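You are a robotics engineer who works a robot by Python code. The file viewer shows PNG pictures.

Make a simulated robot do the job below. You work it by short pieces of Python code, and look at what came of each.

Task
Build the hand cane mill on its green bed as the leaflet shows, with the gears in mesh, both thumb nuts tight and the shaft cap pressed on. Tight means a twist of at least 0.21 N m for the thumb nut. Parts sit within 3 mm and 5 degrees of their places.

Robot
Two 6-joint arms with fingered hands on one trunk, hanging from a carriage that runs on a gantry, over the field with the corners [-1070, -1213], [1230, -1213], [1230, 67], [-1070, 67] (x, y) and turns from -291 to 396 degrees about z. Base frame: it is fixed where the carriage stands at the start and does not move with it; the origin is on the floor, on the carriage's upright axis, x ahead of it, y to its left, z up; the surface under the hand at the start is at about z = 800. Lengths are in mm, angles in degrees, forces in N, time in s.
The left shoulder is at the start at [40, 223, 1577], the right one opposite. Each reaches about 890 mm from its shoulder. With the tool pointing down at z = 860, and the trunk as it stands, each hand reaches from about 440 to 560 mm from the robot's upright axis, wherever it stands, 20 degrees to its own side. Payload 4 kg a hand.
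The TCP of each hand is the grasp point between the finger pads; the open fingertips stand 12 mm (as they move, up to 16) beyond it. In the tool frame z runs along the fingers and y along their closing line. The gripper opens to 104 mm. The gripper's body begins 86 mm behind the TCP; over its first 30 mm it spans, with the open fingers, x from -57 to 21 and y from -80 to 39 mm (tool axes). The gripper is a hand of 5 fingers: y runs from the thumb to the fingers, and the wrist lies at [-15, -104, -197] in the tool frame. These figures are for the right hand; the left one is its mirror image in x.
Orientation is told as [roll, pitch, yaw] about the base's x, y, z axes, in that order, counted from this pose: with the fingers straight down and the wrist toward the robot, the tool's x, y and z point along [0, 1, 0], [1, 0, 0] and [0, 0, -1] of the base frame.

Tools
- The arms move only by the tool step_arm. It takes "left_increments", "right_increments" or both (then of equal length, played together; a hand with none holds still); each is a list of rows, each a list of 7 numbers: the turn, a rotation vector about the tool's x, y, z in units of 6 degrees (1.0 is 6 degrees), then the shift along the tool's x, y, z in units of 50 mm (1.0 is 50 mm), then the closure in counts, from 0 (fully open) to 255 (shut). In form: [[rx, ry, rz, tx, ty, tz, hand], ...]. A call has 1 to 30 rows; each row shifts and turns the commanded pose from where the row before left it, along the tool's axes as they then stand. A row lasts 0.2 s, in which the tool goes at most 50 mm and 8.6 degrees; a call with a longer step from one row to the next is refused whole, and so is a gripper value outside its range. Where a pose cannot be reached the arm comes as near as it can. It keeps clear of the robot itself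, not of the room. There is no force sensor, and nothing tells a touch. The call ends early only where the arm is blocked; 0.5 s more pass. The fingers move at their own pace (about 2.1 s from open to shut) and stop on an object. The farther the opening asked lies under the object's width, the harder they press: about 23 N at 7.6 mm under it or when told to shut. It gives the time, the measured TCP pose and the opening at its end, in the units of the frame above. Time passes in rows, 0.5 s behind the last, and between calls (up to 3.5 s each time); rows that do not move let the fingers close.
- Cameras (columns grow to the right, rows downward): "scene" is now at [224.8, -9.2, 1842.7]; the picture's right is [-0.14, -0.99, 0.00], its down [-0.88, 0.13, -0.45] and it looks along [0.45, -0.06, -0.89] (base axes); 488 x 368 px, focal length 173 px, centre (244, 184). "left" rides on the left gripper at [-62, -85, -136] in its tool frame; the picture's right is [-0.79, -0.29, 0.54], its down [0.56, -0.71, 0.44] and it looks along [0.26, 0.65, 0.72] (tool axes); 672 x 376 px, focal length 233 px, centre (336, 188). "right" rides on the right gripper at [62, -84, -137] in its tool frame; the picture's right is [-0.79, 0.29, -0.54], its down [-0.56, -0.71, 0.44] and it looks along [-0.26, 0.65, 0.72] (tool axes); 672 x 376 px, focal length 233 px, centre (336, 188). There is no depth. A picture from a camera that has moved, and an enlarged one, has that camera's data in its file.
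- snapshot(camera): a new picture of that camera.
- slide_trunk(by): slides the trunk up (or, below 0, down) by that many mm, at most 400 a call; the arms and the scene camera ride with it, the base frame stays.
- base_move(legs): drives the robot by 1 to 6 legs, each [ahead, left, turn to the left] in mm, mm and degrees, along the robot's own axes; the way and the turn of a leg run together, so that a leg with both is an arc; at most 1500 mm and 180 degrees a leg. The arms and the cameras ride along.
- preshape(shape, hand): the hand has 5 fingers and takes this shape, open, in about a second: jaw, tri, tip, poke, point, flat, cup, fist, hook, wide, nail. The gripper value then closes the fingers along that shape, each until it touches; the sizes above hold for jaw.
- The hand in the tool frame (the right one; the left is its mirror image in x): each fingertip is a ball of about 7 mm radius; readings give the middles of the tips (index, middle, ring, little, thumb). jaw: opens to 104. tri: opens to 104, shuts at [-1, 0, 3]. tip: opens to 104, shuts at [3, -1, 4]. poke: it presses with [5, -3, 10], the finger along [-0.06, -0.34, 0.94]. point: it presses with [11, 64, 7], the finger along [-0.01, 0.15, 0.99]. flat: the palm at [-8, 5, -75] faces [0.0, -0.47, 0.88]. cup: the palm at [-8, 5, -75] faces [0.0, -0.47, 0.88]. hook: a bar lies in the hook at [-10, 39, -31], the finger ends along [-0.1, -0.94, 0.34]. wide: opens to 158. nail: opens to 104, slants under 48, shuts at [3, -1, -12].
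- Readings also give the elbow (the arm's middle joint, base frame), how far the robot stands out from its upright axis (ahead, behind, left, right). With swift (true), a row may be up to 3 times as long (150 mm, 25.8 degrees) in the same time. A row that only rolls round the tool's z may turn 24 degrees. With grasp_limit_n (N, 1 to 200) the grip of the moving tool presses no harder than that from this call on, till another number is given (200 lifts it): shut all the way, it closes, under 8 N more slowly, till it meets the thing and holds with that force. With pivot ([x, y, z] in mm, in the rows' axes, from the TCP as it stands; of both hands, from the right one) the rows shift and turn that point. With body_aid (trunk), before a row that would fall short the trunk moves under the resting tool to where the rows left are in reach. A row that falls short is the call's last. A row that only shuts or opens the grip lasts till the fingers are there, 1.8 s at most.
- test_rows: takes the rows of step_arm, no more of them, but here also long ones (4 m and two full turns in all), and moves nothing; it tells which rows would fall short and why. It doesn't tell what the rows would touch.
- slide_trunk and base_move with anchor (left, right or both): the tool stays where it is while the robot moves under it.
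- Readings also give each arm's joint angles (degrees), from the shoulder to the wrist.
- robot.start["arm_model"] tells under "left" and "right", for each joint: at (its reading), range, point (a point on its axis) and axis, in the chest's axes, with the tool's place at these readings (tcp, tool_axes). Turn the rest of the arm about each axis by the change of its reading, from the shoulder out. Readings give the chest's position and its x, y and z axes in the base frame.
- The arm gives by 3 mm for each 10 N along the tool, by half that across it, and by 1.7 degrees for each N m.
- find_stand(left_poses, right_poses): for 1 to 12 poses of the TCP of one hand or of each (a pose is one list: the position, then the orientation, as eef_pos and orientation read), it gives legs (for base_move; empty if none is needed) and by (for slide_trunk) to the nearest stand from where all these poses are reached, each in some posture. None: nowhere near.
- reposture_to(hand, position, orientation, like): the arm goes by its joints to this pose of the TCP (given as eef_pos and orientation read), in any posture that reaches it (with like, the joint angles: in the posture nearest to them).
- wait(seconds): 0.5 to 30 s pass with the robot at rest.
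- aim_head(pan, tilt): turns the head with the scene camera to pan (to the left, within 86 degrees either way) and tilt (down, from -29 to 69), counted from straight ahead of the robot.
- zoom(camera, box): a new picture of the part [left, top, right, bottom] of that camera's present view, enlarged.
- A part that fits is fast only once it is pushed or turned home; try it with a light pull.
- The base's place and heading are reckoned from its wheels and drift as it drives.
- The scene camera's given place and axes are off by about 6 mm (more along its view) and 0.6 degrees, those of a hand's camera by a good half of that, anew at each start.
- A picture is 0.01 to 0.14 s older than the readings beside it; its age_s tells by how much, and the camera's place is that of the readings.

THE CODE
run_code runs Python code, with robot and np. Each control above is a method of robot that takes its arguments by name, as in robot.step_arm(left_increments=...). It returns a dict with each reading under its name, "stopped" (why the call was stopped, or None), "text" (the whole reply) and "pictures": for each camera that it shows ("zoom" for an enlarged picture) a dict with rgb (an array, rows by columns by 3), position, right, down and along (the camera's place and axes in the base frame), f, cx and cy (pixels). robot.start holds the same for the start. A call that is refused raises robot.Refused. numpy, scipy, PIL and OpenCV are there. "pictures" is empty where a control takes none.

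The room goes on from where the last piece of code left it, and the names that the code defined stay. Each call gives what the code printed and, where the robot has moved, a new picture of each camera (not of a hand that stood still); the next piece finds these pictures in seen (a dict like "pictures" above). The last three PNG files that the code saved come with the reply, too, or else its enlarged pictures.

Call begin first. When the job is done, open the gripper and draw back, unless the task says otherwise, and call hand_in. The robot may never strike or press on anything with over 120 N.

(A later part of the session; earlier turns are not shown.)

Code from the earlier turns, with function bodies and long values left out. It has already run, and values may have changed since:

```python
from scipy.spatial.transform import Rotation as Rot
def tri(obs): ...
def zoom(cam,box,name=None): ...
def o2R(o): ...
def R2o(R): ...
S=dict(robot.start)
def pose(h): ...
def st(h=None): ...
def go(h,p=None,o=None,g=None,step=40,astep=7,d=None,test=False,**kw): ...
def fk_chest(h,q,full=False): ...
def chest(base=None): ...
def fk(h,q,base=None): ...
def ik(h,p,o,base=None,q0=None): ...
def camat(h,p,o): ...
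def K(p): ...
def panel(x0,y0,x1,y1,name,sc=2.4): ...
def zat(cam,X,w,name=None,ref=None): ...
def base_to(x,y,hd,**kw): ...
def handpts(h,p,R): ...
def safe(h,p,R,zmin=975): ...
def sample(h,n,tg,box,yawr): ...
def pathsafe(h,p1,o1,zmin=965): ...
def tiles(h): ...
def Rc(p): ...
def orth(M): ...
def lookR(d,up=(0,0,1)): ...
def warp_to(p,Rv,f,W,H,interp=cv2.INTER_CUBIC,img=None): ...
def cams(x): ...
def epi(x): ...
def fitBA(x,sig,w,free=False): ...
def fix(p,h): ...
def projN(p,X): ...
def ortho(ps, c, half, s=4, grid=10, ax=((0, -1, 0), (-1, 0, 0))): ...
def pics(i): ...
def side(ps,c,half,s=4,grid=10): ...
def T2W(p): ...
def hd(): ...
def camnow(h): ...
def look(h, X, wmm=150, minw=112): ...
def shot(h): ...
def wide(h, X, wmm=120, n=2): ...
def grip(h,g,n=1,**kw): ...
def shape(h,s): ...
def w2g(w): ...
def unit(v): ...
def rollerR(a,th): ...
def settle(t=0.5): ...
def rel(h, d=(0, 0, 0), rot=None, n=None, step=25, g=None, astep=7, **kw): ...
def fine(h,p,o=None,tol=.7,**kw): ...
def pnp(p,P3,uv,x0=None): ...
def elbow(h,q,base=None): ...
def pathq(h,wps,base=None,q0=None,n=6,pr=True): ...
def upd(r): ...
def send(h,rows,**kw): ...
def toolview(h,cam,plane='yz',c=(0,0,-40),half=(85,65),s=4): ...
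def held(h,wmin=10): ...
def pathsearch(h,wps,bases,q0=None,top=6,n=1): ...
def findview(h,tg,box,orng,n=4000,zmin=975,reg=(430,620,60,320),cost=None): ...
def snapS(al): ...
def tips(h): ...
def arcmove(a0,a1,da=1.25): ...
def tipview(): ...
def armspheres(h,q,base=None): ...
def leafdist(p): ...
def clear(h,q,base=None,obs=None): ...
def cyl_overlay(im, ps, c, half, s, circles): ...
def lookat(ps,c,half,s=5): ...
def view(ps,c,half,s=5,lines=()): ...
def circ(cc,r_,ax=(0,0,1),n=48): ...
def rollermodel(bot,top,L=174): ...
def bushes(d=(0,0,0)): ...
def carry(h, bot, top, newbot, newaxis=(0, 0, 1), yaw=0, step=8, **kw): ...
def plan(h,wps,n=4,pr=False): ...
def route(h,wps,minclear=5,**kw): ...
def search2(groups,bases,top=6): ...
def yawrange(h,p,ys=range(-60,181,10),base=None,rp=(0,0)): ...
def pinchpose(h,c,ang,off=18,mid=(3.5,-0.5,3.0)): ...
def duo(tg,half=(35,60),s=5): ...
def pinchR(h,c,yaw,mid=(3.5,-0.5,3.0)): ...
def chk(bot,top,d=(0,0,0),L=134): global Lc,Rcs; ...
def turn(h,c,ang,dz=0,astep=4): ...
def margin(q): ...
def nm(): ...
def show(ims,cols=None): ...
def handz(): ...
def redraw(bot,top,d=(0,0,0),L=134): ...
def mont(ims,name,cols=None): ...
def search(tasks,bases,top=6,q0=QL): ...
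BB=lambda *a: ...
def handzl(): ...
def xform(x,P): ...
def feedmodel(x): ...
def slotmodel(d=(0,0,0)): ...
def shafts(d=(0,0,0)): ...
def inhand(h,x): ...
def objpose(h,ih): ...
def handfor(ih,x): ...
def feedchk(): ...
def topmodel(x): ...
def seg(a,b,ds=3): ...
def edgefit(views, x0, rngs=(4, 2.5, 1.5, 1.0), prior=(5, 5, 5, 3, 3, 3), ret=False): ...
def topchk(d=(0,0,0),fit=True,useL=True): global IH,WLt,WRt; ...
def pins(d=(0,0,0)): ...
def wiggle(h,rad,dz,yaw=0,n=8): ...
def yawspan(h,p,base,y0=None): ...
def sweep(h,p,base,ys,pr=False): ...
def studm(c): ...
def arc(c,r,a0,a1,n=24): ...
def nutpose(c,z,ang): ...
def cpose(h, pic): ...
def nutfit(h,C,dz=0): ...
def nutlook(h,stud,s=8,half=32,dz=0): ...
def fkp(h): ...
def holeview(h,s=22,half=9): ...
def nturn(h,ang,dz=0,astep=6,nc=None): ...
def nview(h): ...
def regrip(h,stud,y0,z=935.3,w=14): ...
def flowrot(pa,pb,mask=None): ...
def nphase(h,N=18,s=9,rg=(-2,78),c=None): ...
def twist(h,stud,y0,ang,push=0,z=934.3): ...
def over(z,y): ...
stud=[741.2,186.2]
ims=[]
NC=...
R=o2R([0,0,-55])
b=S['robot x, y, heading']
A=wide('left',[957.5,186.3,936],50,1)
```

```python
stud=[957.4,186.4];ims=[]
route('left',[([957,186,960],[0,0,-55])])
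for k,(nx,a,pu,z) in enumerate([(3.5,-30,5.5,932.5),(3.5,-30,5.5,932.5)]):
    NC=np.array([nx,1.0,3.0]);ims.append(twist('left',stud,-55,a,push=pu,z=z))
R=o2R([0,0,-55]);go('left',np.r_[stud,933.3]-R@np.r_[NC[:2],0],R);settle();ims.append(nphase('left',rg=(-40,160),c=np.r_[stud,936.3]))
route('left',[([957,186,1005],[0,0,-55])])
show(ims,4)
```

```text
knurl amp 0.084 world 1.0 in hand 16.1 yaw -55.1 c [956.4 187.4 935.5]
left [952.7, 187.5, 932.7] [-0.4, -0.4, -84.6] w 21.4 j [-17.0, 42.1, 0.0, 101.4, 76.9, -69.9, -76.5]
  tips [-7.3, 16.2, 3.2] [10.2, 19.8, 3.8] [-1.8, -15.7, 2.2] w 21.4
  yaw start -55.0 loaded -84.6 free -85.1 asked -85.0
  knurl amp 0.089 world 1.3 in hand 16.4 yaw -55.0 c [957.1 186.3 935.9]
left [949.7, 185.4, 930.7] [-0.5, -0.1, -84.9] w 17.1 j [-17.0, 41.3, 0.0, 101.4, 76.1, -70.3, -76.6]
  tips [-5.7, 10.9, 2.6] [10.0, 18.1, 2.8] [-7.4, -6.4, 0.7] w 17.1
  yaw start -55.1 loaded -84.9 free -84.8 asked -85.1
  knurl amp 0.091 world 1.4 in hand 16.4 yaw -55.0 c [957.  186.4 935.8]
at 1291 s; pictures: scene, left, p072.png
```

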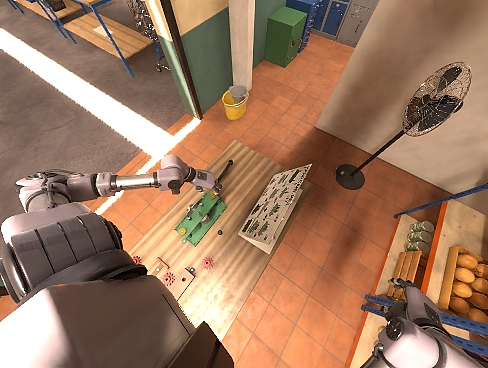

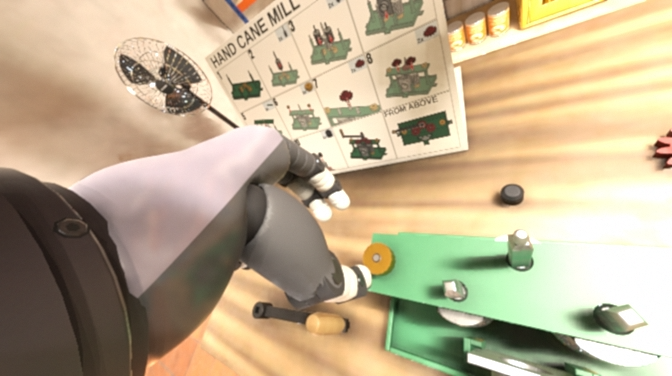

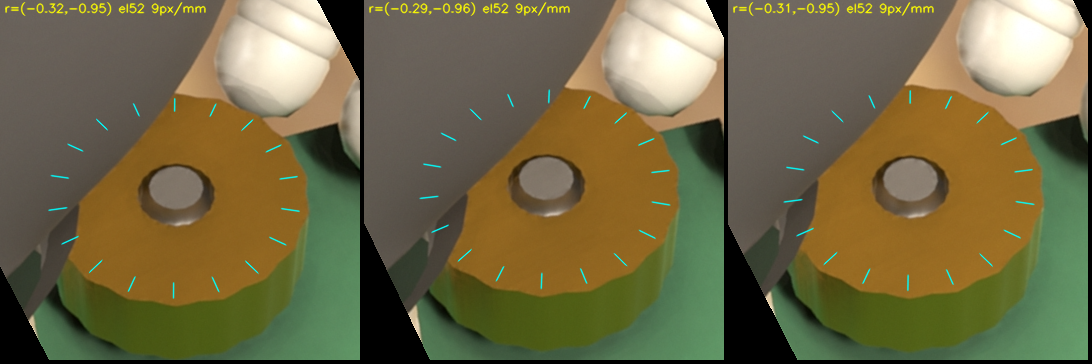

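```python
ims=[]
for box in ([300,72,412,135],[365,20,477,83],[350,50,462,113],[375,100,487,163]):
    z=zoom('left',box);ims.append(z['rgb'])
show(ims,2)
K=np.array([850.3,171.5]);F=np.array([892.6,201.4]);N=np.array([807.6,201.3])
A=wide('left',[850,187,945],130,2)
show([ortho(A,[*F,947],14,14,5),ortho(A,[*K,973],14,14,5),ortho(A,[*N,947],14,14,5),view(A,[*F,935],25,8),view(A,[*K,955],40,5),view(A,[*N,935],25,8)],3)
```

```text
at 1291 s; pictures: p073.png, p074.png
```

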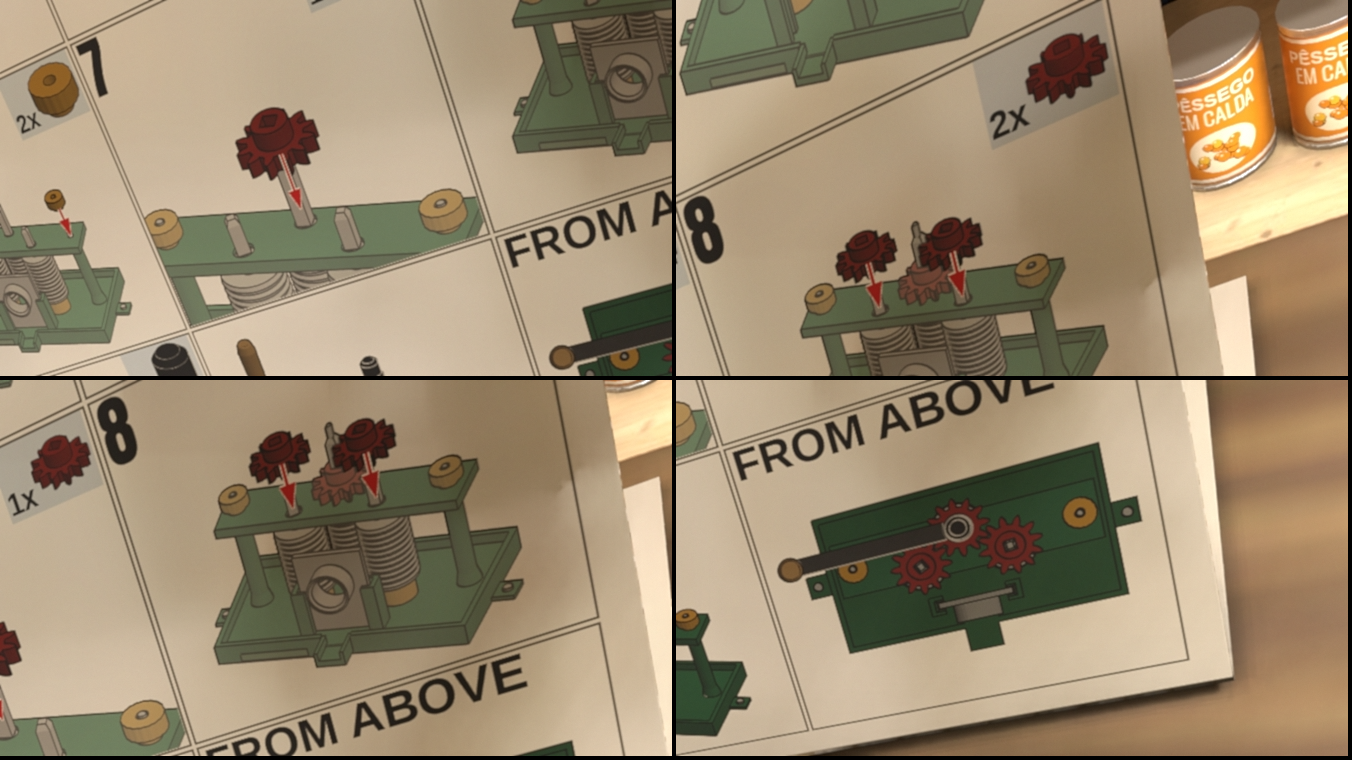

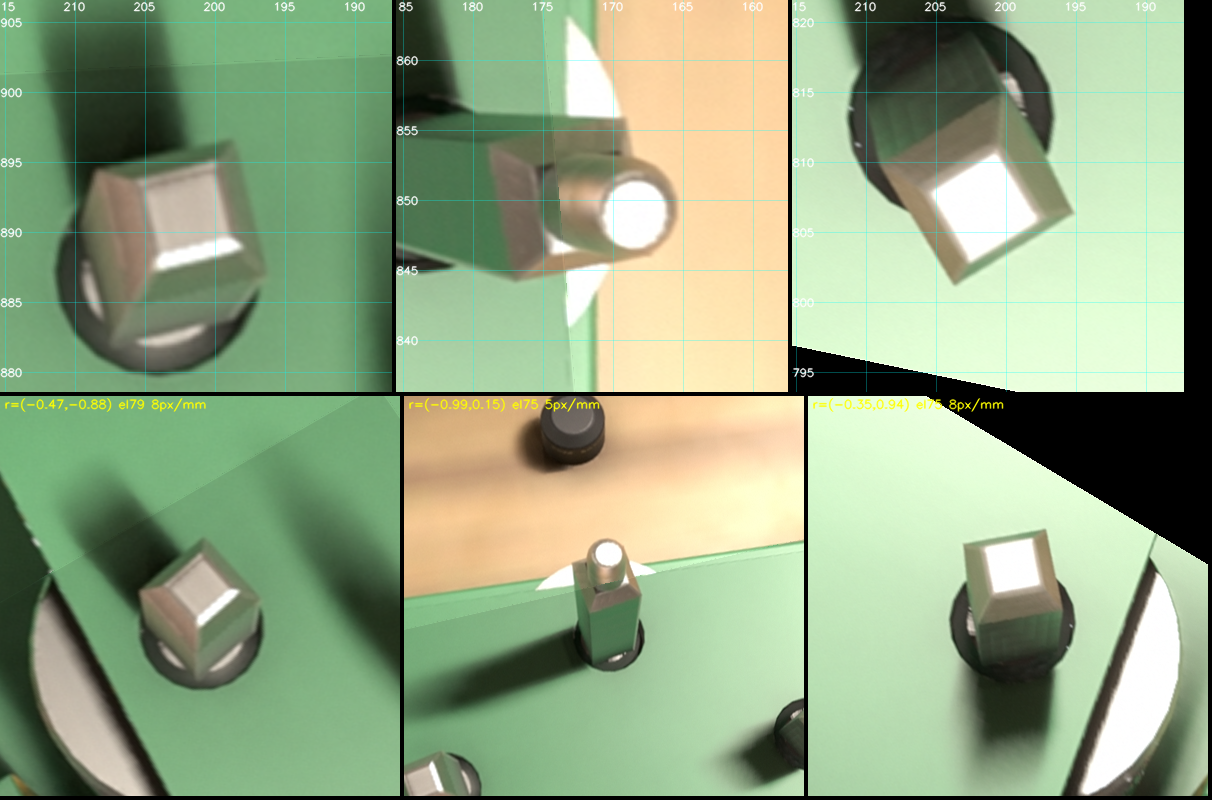

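```python
upd(robot.slide_trunk(by=40))
route('left',[([1000,170,1050],[0,0,-10])])
GE={'1':[697,27],'2':[530,133],'3':[486,322]}
ims=[];GV={}
def stand_for(xy,hd=-10,dx=400,dy=370):
    c,s=np.cos(np.radians(hd)),np.sin(np.radians(hd));return xy[0]-c*dx+s*dy,xy[1]-s*dx-c*dy,hd
print([stand_for(g) for g in GE.values()])
base_to(*stand_for(GE['3']));upd(robot.slide_trunk(by=-80));st()
wps=[([*GE['3'],900],[0,0,-10])];plan('left',wps);route('left',wps)
GV['3']=wide('left',[*GE['3'],810],80,1)
show([ortho(GV['3'],[*GE['3'],810],40,8,10),ortho(GV['3'],[*GE['3'],820],40,8,10),view(GV['3'],[*GE['3'],810],40,8)],3)
```

```text
[(np.float64(238.82707305835257), np.float64(-267.91959754774484), -10), (np.float64(71.82707305835257), np.float64(-161.91959754774484), -10), (np.float64(27.827073058352568), np.float64(27.080402452255157), -10)]
left [446.4, 325.3, 969.4] [-0.1, 0.2, -10.0] w 46.3 j [-25.9, 29.8, 0.0, 123.0, 15.8, -58.0, 18.4]
right [426.6, -377.1, 1093.3] [0.1, -0.1, -9.7] w 69.9 j [2.5, 18.9, 0.0, 126.3, 15.7, -90.2, 10.8]
base [30.0, 23.0, -9.8] chest [29.6, 25.2, 1446.0] t 1299.6
err 0.0 margin 16.1 [-23.  27.   0. 119.  16. -57.  15.] clear (115, 'table') end [-16.  20.   0. 106.  16. -52.   7.]
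at 1301 s; pictures: scene, right, left, p075.png
```

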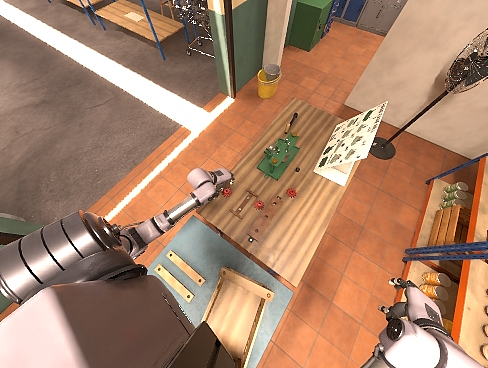

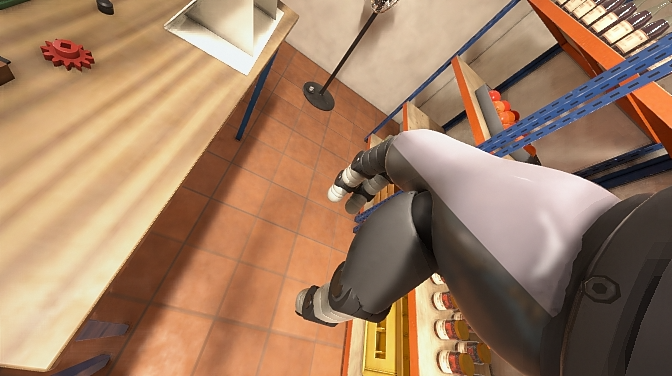

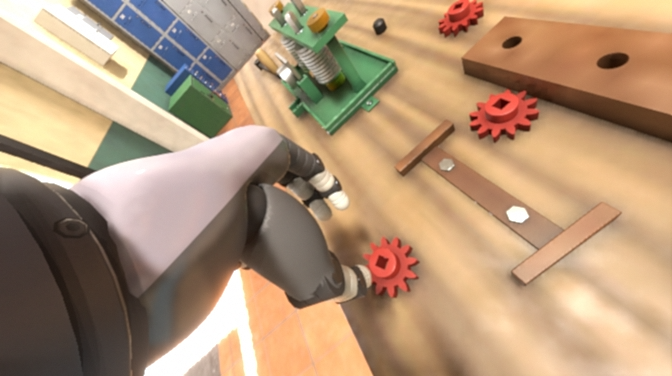

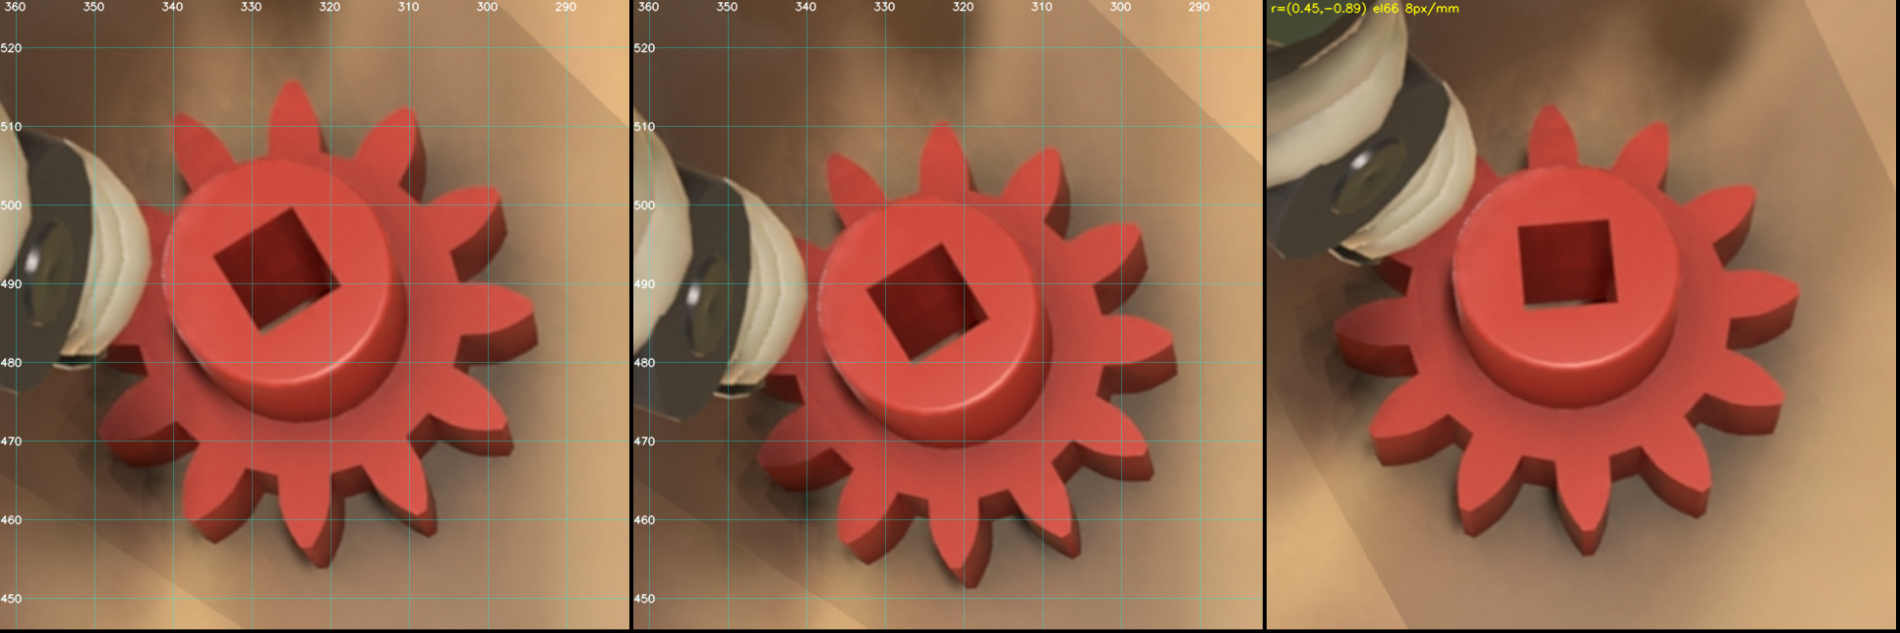

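```python
GV['2']=wide('left',[*GE['2'],810],80,1);GV['1']=wide('left',[*GE['1'],810],80,1)
route('left',[([*GE['3'],900],[0,0,-60]),([*GE['3'],900],[0,0,-110])])
GV['3b']=wide('left',[*GE['3'],810],80,1)
def gearmodel(T=8,H=20,rt=29.7,rh=13.7,w=5.65,ks=range(12),hub=True):
    L=[]
    prof=[(20.3,3.25),(24,3.2),(26,2.6),(28,1.7),(rt,0.6)]
    for k in ks:
        a=np.radians(30*k);Rz=np.array([[np.cos(a),-np.sin(a),0],[np.sin(a),np.cos(a),0],[0,0,1]])
        pts=[(r_,-h_,T) for r_,h_ in prof]+[(r_,h_,T) for r_,h_ in prof[::-1]]
        L.append(np.array(pts)@Rz.T)
    if hub:
        L.append(circ([0,0,H],rh))
        c=[(w,w),(-w,w),(-w,-w),(w,-w),(w,w)]
        for i in range(4): L.append(seg([*c[i],H],[*c[i+1],H],1.5))
    return L
xa=edgefit([(GV['3'],gearmodel(hub=False)),(GV['3b'],gearmodel(hub=False))],np.array([486.5,323.6,800,0,0,32.]),prior=(5,5,5,.3,.3,5))
xb=edgefit([(GV['3'],gearmodel(ks=[])),(GV['3b'],gearmodel(ks=[]))],np.array([486.5,323.6,800,0,0,32.]),prior=(5,5,5,.3,.3,5))
L_=[xform(xa,l) for l in gearmodel(hub=False)]+[xform(xb,l) for l in gearmodel(ks=[])]
show([view(GV['3'],[*GE['3'],810],36,9,L_),view(GV['3b'],[*GE['3'],810],36,9,L_),ortho(GV['2'],[*GE['2'],820],40,8,10),ortho(GV['1'],[*GE['1'],820],40,8,10)],2)
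```

```text
fit [484.92 323.46 804.66   0.13   0.3   31.83] n 215 med 0.06 inl 0.94
fit [484.82 323.54 805.51   0.27   0.5   31.64] n 144 med 0.14 inl 0.92
at 1306 s; pictures: scene, left, p076.png
```

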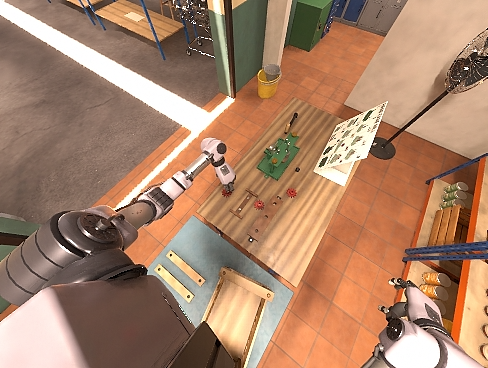

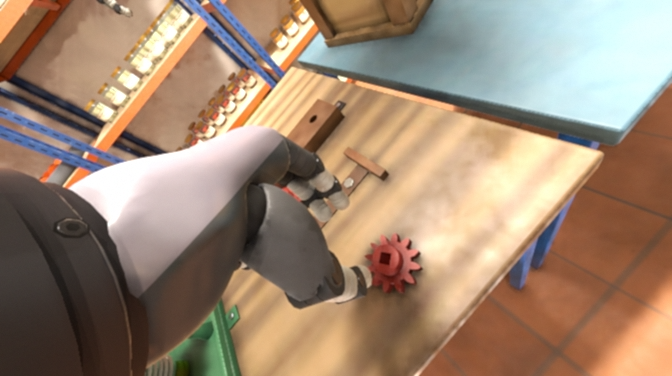

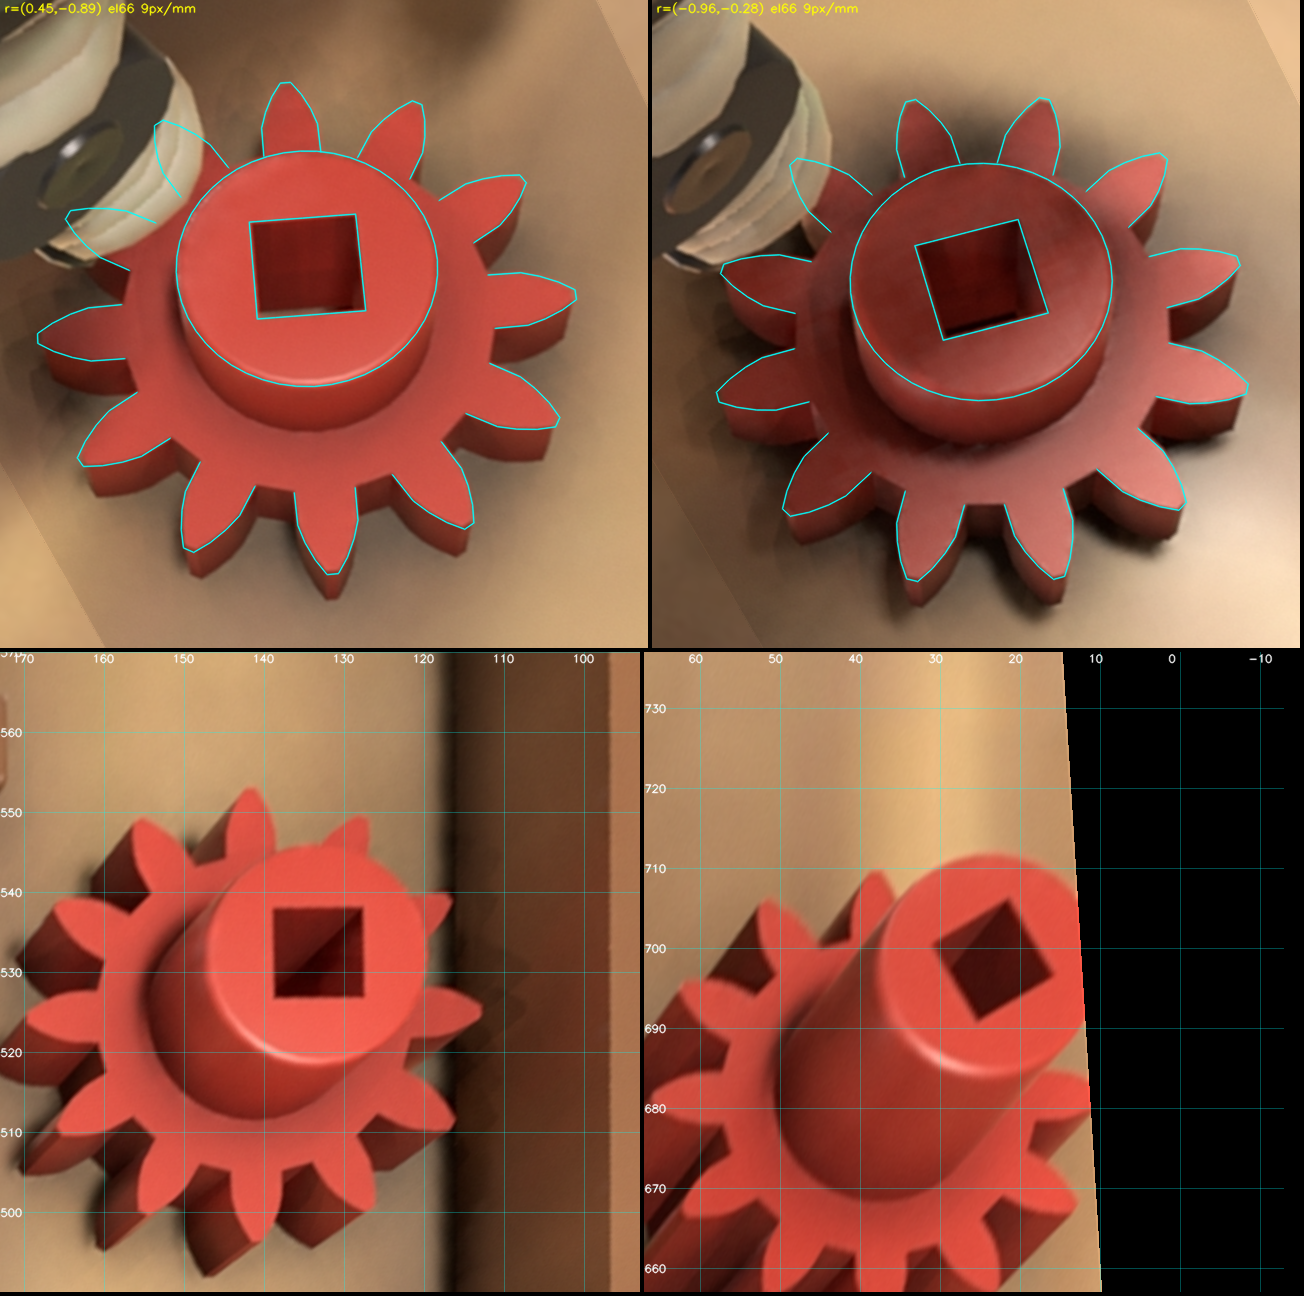

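```python
def vdrop(pic,zpl,top,bot):
    # two points on the ortho plane zpl that lie on one vertical: returns function z_top(z_bot)
    c=np.array(pic['position']);dt=np.r_[top,zpl]-c;db=np.r_[bot,zpl]-c
    def f(zb):
        P=c+db*(zb-c[2])/db[2];s=np.linalg.norm(P[:2]-c[:2])/np.linalg.norm(dt[:2]);return c[2]+dt[2]*s,P[:2]
    return f
def o2w(c,half,s,px,py): return np.array([c[0]+half-py/s,c[1]+half-px/s])
pic=GV['2'][0];print(pic['position'])
f=vdrop(pic,820,o2w(GE['2'],40,8,59,1131-652),o2w(GE['2'],40,8,20,1173-652));print('tooth',f(800))
f=vdrop(pic,820,o2w(GE['2'],40,8,318,953-652),o2w(GE['2'],40,8,254,1018-652));print('hub',f(808),f(809))
for k,x0 in (('2',[530,135,800,0,0,0.]),('1',[695,29,800,0,0,30.])):
    x=edgefit([(GV[k],gearmodel(8,20.5))],np.array(x0),rngs=(6,4,2.5,1.5,1),prior=(8,8,5,.3,.3,5))
for k in ('3','3b'): x=edgefit([(GV[k],gearmodel(8,20.5))],np.array([485,323.5,803,0,0,32.]),prior=(8,8,5,.3,.3,5))
sd=wide('left',[486,322,810],80,1)
p_=shot('right');z_=look('right',[*GE['1'],810],80)
show([view(z_,[*GE['1'],810],40,8),view(GV['1'],[*GE['1'],810],40,8)],2)
```

```text
[ 395.15  276.42 1039.89]
tooth (np.float64(810.7619109584722), array([514.85, 160.87]))
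hub (np.float64(821.3271706910122), array([531.3 , 133.87])) (np.float64(822.2696998419432), array([530.71, 134.49]))
fit [530.15 135.54 802.74   0.13   0.15   0.82] n 177 med 0.05 inl 0.99
fit [693.27  27.67 802.85   0.04   0.14  30.5 ] n 155 med 0.08 inl 0.92
fit [485.68 323.81 802.89  -0.2    0.45  31.77] n 178 med 0.06 inl 0.96
fit [484.98 323.05 803.77   0.5    0.18  31.73] n 179 med 0.07 inl 0.94
at 1306 s; pictures: p077.png
```

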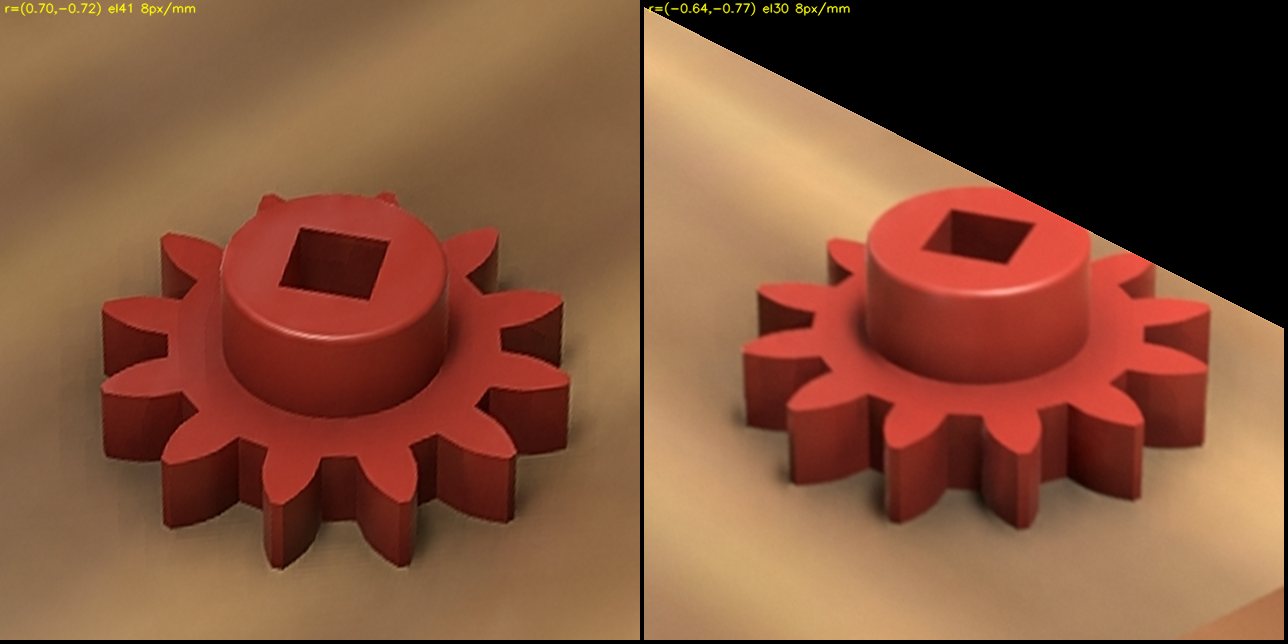

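```python
GM=gearmodel(11,23.7)
def gearfit(h,x0=None,s=7,extra=(),half=38,prior=(3,3,3,3,3,4)):
    p,R=pose(h);C=wide(h,p+[0,0,-10],75,1);pc,Rc_=cpose(h,C[0])
    if x0 is None: x0=np.r_[pc+Rc_@GI[0],np.degrees(Rot.from_matrix(Rc_@GI[1]).as_rotvec())]
    # only the teeth that the hand does not hide
    cam=C[0]['position'];az=np.degrees(np.arctan2(*(cam-x0[:3])[[1,0]]));Rg=Rot.from_rotvec(np.radians(x0[3:])).as_matrix();a0=np.degrees(np.arctan2(Rg[1,0],Rg[0,0]))
    sg=1 if h=='left' else -1
    ks=[k for k in range(12) if -15<sg*((a0+30*k-az+180)%360-180)<105]
    M=gearmodel(11,23.7,ks=ks,hub=False)+[arc([0,0,23.7],13.7,az-a0-5*sg,az-a0+170*sg,30)]+GM[-4:]
    x=edgefit([(C,M)],x0,rngs=(3,2,1.2,.8),prior=prior)
    Rg=Rot.from_rotvec(np.radians(x[3:])).as_matrix();ih=(Rc_.T@(x[:3]-pc),Rc_.T@Rg)
    print('  gear at',x[:3].round(1),'ang',round(np.degrees(np.arctan2(Rg[1,0],Rg[0,0])),1),'axis',Rg[:,2].round(3),'| in hand',ih[0].round(1),ih[1][:,2].round(3))
    return x,ih,view(C,p+[0,0,-10],half,s,[xform(x,l) for l in M]+list(extra))
def pickgear(h,xy,th,yp,w=20):
    R_=o2R([0,0,yp]);pg=np.r_[xy,823.7]-R_@np.array([1.0 if h=='left' else -1.0,0.8,0])
    grip(h,w2g(46),1)
    route(h,[(pg+[0,0,30],R_)]);go(h,pg+[0,0,6],R_,step=10);settle();go(h,pg,R_,step=10);settle();st(h)
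    grip(h,w2g(34),1);grip(h,w2g(26),2);tips(h);grip(h,w2g(w),3);settle();tips(h)
    p0,R0=pose(h);rel(h,(0,0,30),step=10);settle();tips(h);st(h);held(h,15)
    return gearfit(h,np.r_[xy,830,0,0,th])
x,GI,im=pickgear('left',[485.3,323.5],31.8,-110)
settle(2);x,GI,im2=gearfit('left');show([im,im2],2)
```

```text
left [484.7, 326.0, 822.3] [0.2, -0.1, -110.5] w 46.3 j [16.7, 22.3, 0.0, 58.3, 55.9, -92.4, -115.5]
  tips [-7.2, 18.3, 3.9] [10.0, 19.7, 3.0] [-0.3, -18.0, 2.7] w 25.1
  tips [-6.6, 18.7, 4.0] [10.8, 19.2, 4.1] [-0.8, -17.0, 3.4] w 23.2
  tips [-6.6, 18.7, 4.0] [10.8, 19.2, 4.1] [-0.8, -17.0, 3.4] w 22.9
left [484.3, 325.2, 851.8] [0.2, -0.1, -110.5] w 22.9 j [13.4, 24.3, 0.0, 68.2, 58.8, -95.9, -109.6]
fit [484.03 322.52 830.25   2.14   0.67  33.51] n 90 med 0.08 inl 0.9
  gear at [484.  322.5 830.3] ang 33.5 axis [ 0.02 -0.03  1.  ] | in hand [ 1.1  1.6 24. ] [ 0.04  0.02 -1.  ]
fit [483.98 322.4  830.     2.31   0.22  33.54] n 89 med 0.08 inl 0.94
  gear at [484.  322.4 830. ] ang 33.5 axis [ 0.01 -0.04  1.  ] | in hand [ 1.2  1.7 24.2] [ 0.03  0.03 -1.  ]
at 1319 s; pictures: scene, left, p078.png
```

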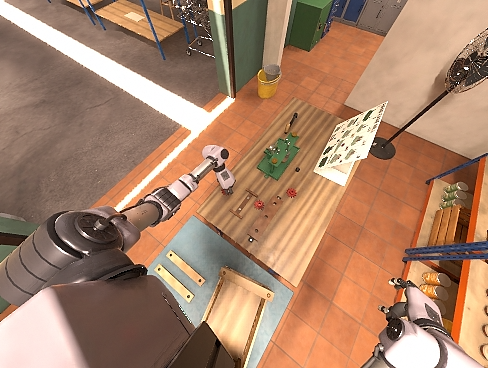

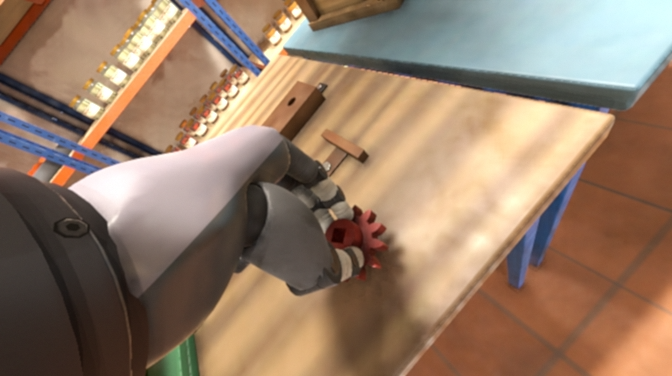

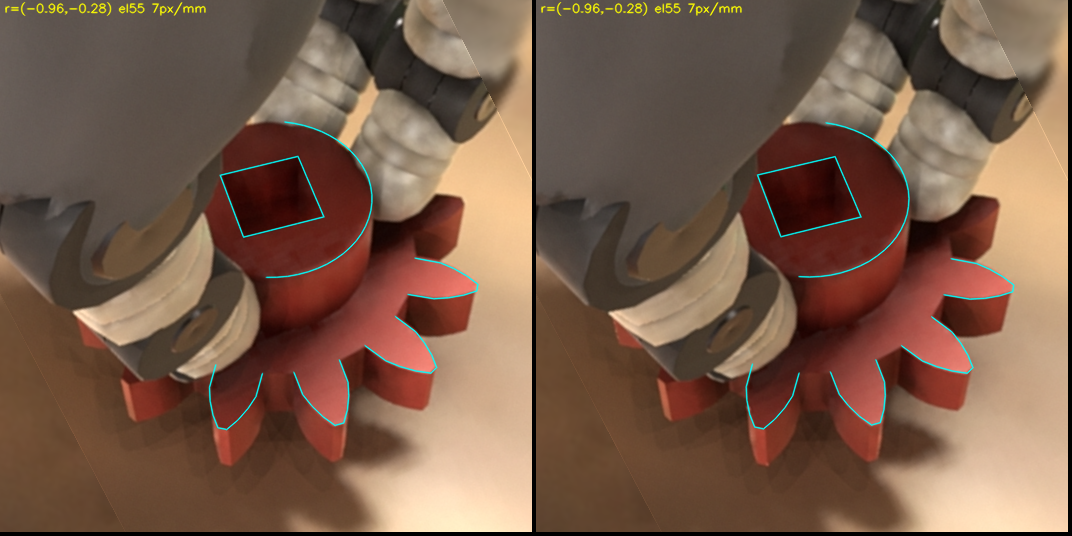

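```python
def gpose(xy,z,th): return handfor(GI,np.array([xy[0],xy[1],z,0,0,th],float))
route('left',[gpose([486,322],900,60),gpose([486,322],945,101)]);held('left',15)
upd(robot.slide_trunk(by=80));base_to(469,-145,-10);held('left',15);upd(robot.slide_trunk(by=-15));st()
p,R=pose('left');print(p)
A=wide('left',[*K,965],60,1)
def sqm(xy,z,th,w=5.0):
    c=np.array([(w,w,0),(-w,w,0),(-w,-w,0),(w,-w,0),(w,w,0)],float);return xform(np.array([xy[0],xy[1],z,0,0,th],float),c)
def kingm(th=11): return [sqm(K,968,th),sqm(K,921,th),circ([*K,987],2.6),circ([*K,975],3.6)]
show([view(A,[*K,955],45,8,kingm())],1)
```

```text
left [921.4, 158.7, 1033.8] [1.8, -2.0, -42.8] w 23.0 j [-18.2, 41.3, 0.0, 115.5, 50.0, -53.9, -20.9]
right [866.2, -544.3, 1158.0] [0.0, -0.1, -9.3] w 69.9 j [2.4, 19.0, 0.0, 126.2, 15.7, -90.0, 10.8]
base [469.7, -140.4, -9.5] chest [469.0, -142.6, 1512.0] t 1327.8
[ 921.4  158.7 1033.8]
at 1328 s; pictures: scene, right, left, p079.png
```

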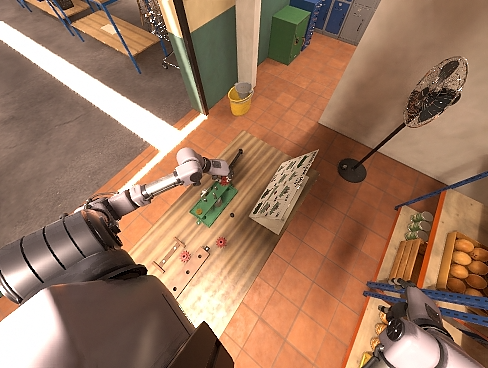

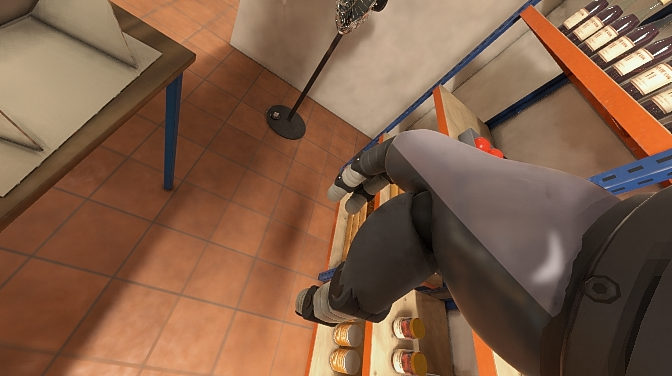

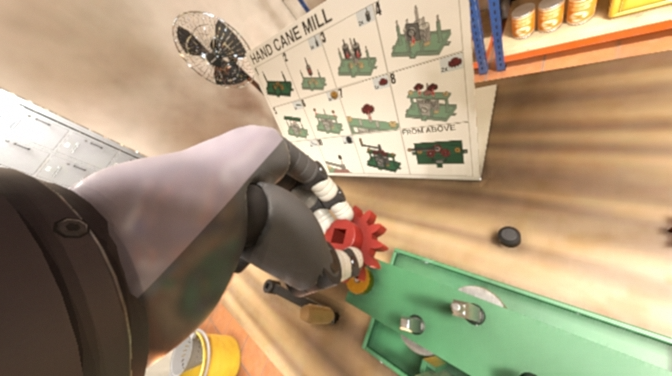

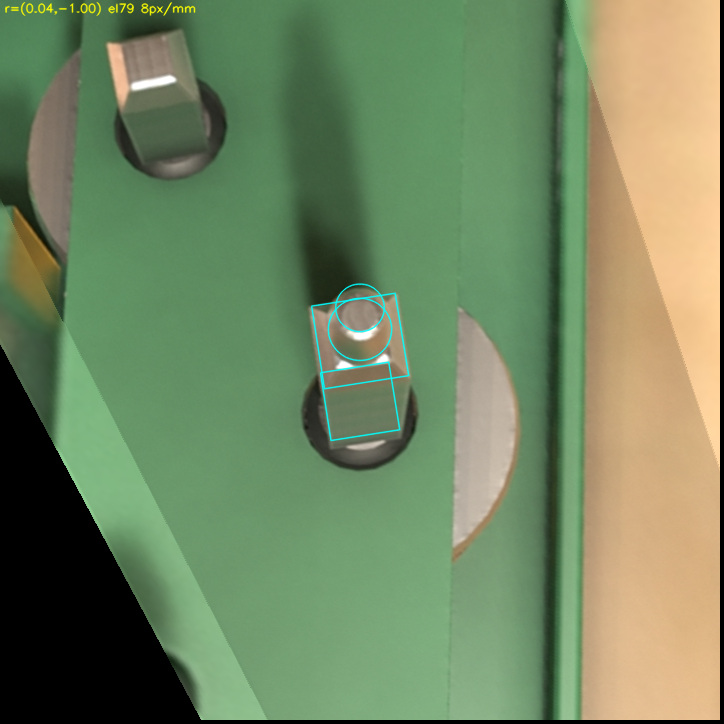

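```python
K=np.array([850.0,171.5])
x,GI,im=gearfit('left')
route('left',[gpose(K,1008,101)]);go('left',*gpose(K,993,101),step=8);settle();go('left',*gpose(K,992,101));settle();st('left')
x,GI,im=gearfit('left',extra=kingm(),half=60,s=7);show([im],1)
```

```text
fit [ 923.35  158.42 1011.62   -0.84   -2.04  101.3 ] n 90 med 0.05 inl 0.94
  gear at [ 923.4  158.4 1011.6] ang 101.3 axis [-0.03 -0.02  1.  ] | in hand [ 1.9  1.4 24.2] [ 0.    0.02 -1.  ]
left [847.5, 171.6, 1014.1] [0.0, -1.5, -42.6] w 21.9 j [-35.4, 50.3, 0.0, 120.5, 49.5, -38.7, -14.7]
fit [848.48 171.01 991.07   0.2   -0.55 101.95] n 89 med 0.06 inl 0.93
  gear at [848.5 171.  991.1] ang 102.0 axis [-0.   -0.01  1.  ] | in hand [ 2.2  1.2 24.8] [-0.01  0.03 -1.  ]
at 1333 s; pictures: scene, left, p080.png
```

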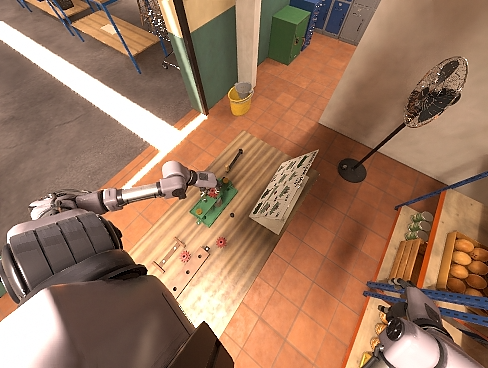

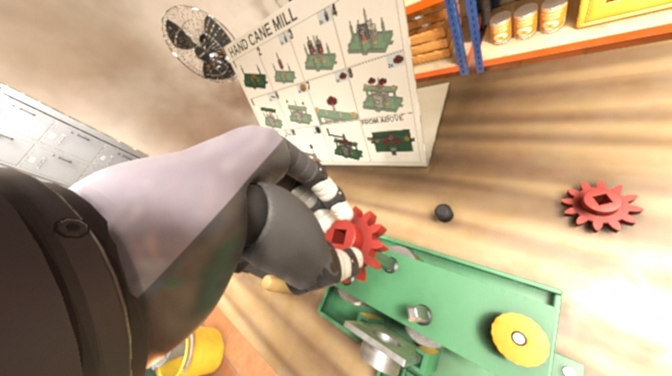

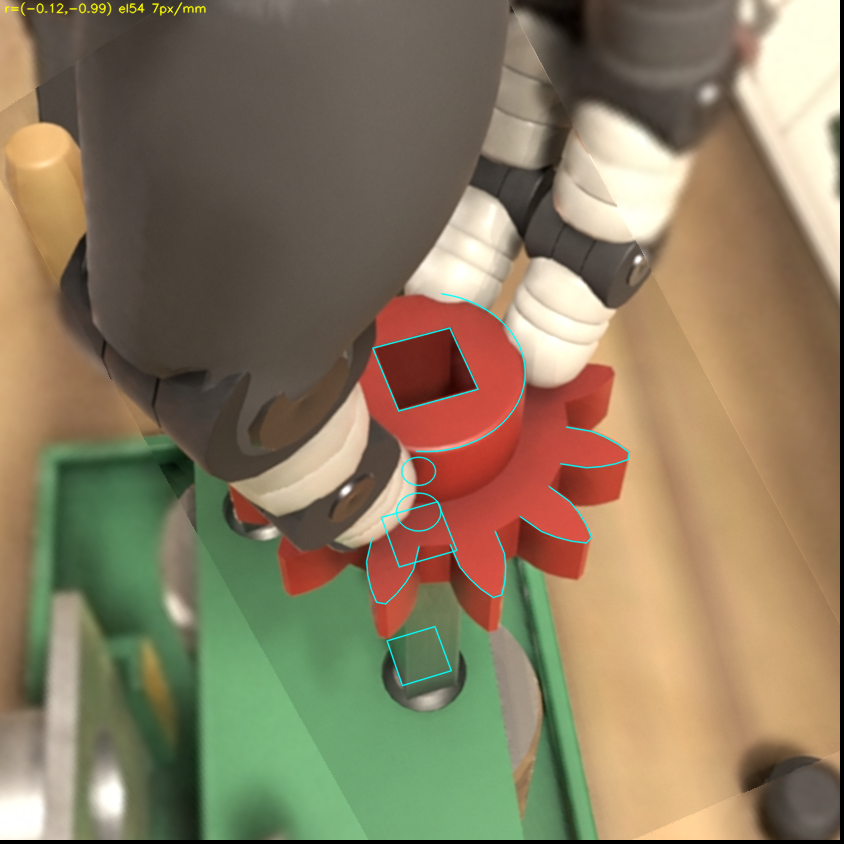

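```python
ims=[]
rel('left',(0.8,0,0),n=1)
for dz in (10,9,6,6):
    rel('left',(0,0,-dz),step=3);settle();st('left');x,ih,im=gearfit('left',s=6);ims.append(im)
    if ih[0][2]<GI[0][2]-2.5 or np.hypot(*(ih[1][:2,2]-GI[1][:2,2]))>.07: print('shifted');break
show(ims,4)
```

```text
left [846.1, 171.4, 1005.6] [0.0, -1.5, -42.6] w 23.1 j [-34.1, 47.8, 0.0, 118.9, 50.1, -39.9, -17.7]
fit [849.4  172.43 981.46   0.17  -0.47 102.13] n 90 med 0.04 inl 0.96
  gear at [849.4 172.4 981.5] ang 102.1 axis [-0.   -0.01  1.  ] | in hand [ 2.2  0.8 24.8] [-0.01  0.03 -1.  ]
left [848.2, 171.9, 998.0] [0.0, -1.5, -42.6] w 21.4 j [-33.1, 45.8, 0.0, 117.5, 50.5, -40.6, -20.1]
fit [848.74 172.53 973.09   0.4   -0.01 102.72] n 90 med 0.05 inl 0.94
  gear at [848.7 172.5 973.1] ang 102.7 axis [ 0.01 -0.    1.  ] | in hand [ 2.   0.6 25.8] [ 0.    0.03 -1.  ]
left [847.3, 170.6, 990.3] [0.0, -1.5, -42.6] w 21.8 j [-32.2, 44.4, 0.0, 116.4, 50.9, -41.2, -21.9]
fit [848.93 172.52 964.73   1.36   1.56 103.56] n 90 med 0.05 inl 0.89
  gear at [848.9 172.5 964.7] ang 103.6 axis [0.03 0.01 1.  ] | in hand [ 1.4  0.4 25.8] [ 0.03  0.04 -1.  ]
left [847.9, 171.9, 985.5] [0.1, -1.5, -42.6] w 20.8 j [-31.8, 43.4, 0.0, 115.6, 51.0, -41.5, -23.1]
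fit [848.28 171.5  960.13   1.55   0.36 103.53] n 88 med 0.04 inl 0.94
  gear at [848.3 171.5 960.1] ang 103.5 axis [ 0.02 -0.01  1.  ] | in hand [ 1.9  0.8 26.2] [ 0.01  0.05 -1.  ]
at 1339 s; pictures: scene, left, p081.png
```

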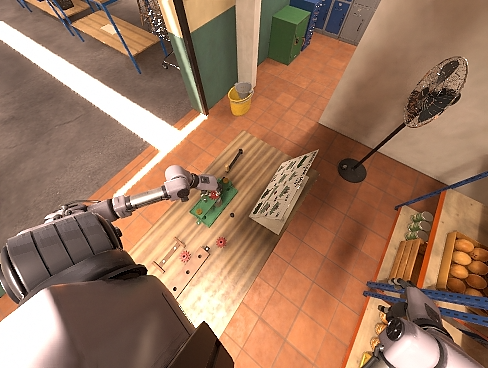

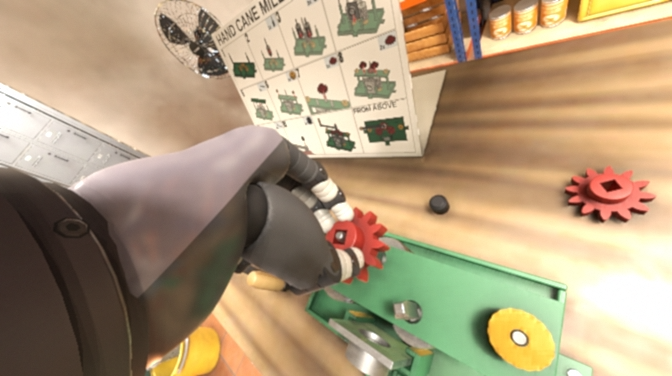

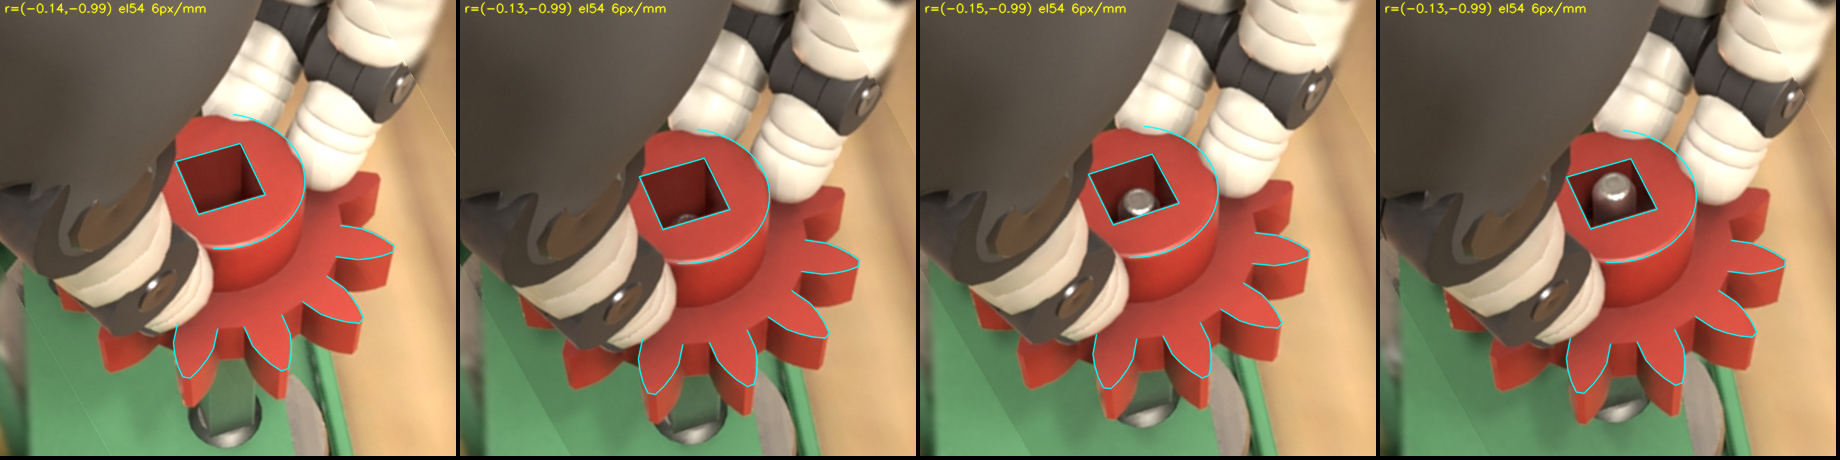

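```python
GI=ih;ims=[]
for dz in (18,14,5,3):
    rel('left',(0,0,-dz),step=4);settle();st('left');x,ih,im=gearfit('left',s=6);ims.append(im)
    if ih[0][2]<GI[0][2]-2.5 or S['left_width']<17: print('shifted');break
show(ims,4)
```

```text
left [847.3, 174.4, 966.6] [0.2, -1.5, -42.6] w 17.0 j [-30.0, 40.0, 0.0, 112.4, 51.8, -42.2, -27.6]
fit [848.56 171.14 939.44  -1.37   4.35 105.03] n 57 med 0.22 inl 0.68
  gear at [848.6 171.1 939.4] ang 105.1 axis [0.02 0.07 1.  ] | in hand [ 1.2  1.2 27.7] [ 0.07 -0.   -1.  ]
left [848.2, 172.4, 952.5] [0.2, -1.5, -42.6] w 19.6 j [-28.6, 37.8, 0.0, 109.9, 52.4, -42.6, -30.7]
fit [849.35 173.71 933.19  -1.85  -2.43  99.58] n 54 med 0.25 inl 0.78
  gear at [849.4 173.7 933.2] ang 99.6 axis [-0.05 -0.01  1.  ] | in hand [ 2.7 -0.3 21.4] [-0.04 -0.   -1.  ]
shifted
at 1343 s; pictures: scene, left, p082.png
```

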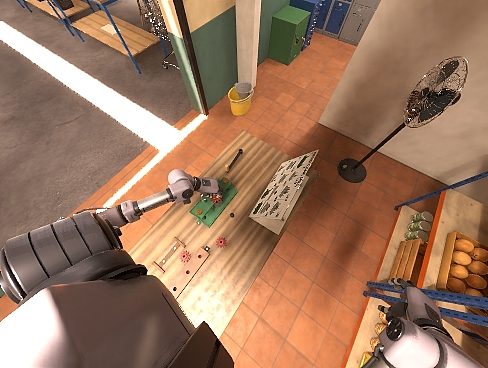

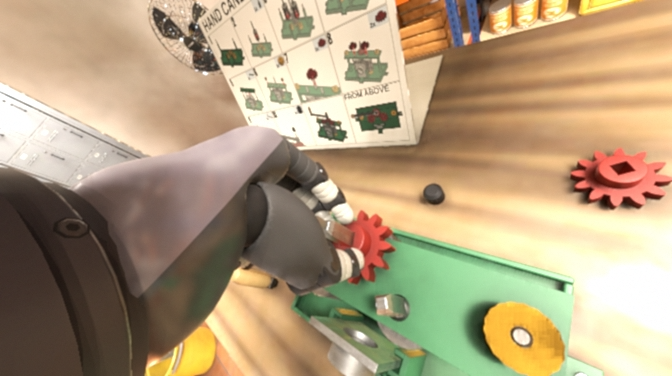

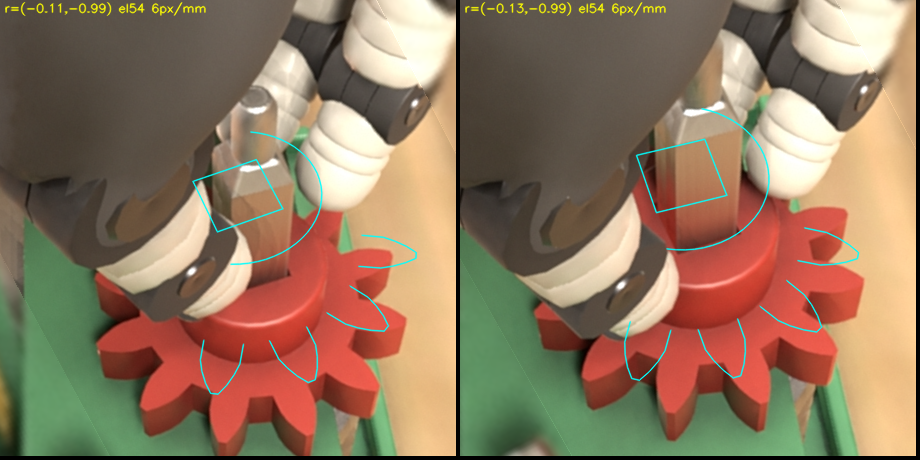

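```python
rel('left',(0,0,4),n=1);grip('left',w2g(46),2);rel('left',(0,0,55),step=15);settle();st('left')
A=wide('left',[*K,935],90,2)
def gearat(C,xy,z,th,ks=range(12),prior=(3,3,3,3,3,6),rngs=(3,2,1.2,.8)):
    M=gearmodel(11,23.7,ks=ks);x=edgefit([(c,M) for c in C],np.array([xy[0],xy[1],z,0,0,th],float),rngs=rngs,prior=prior);return x,[xform(x,l) for l in M]
route('left',[([850,171,1015],[0,0,10]),([850,171,1015],[0,0,60])])
B=wide('left',[*K,935],90,2)
x,L_=gearat([A,B],K,921,12)
show([view(A,[*K,935],45,8,L_),view(B,[*K,935],45,8,L_)],2)
```

```text
left [846.7, 171.6, 1010.6] [-0.1, -1.6, -42.6] w 44.6 j [-34.8, 49.1, 0.0, 119.9, 49.7, -39.3, -16.0]
fit [849.37 171.84 921.14   0.28  -0.13  14.54] n 335 med 0.28 inl 0.72
at 1351 s; pictures: scene, left, p083.png
```

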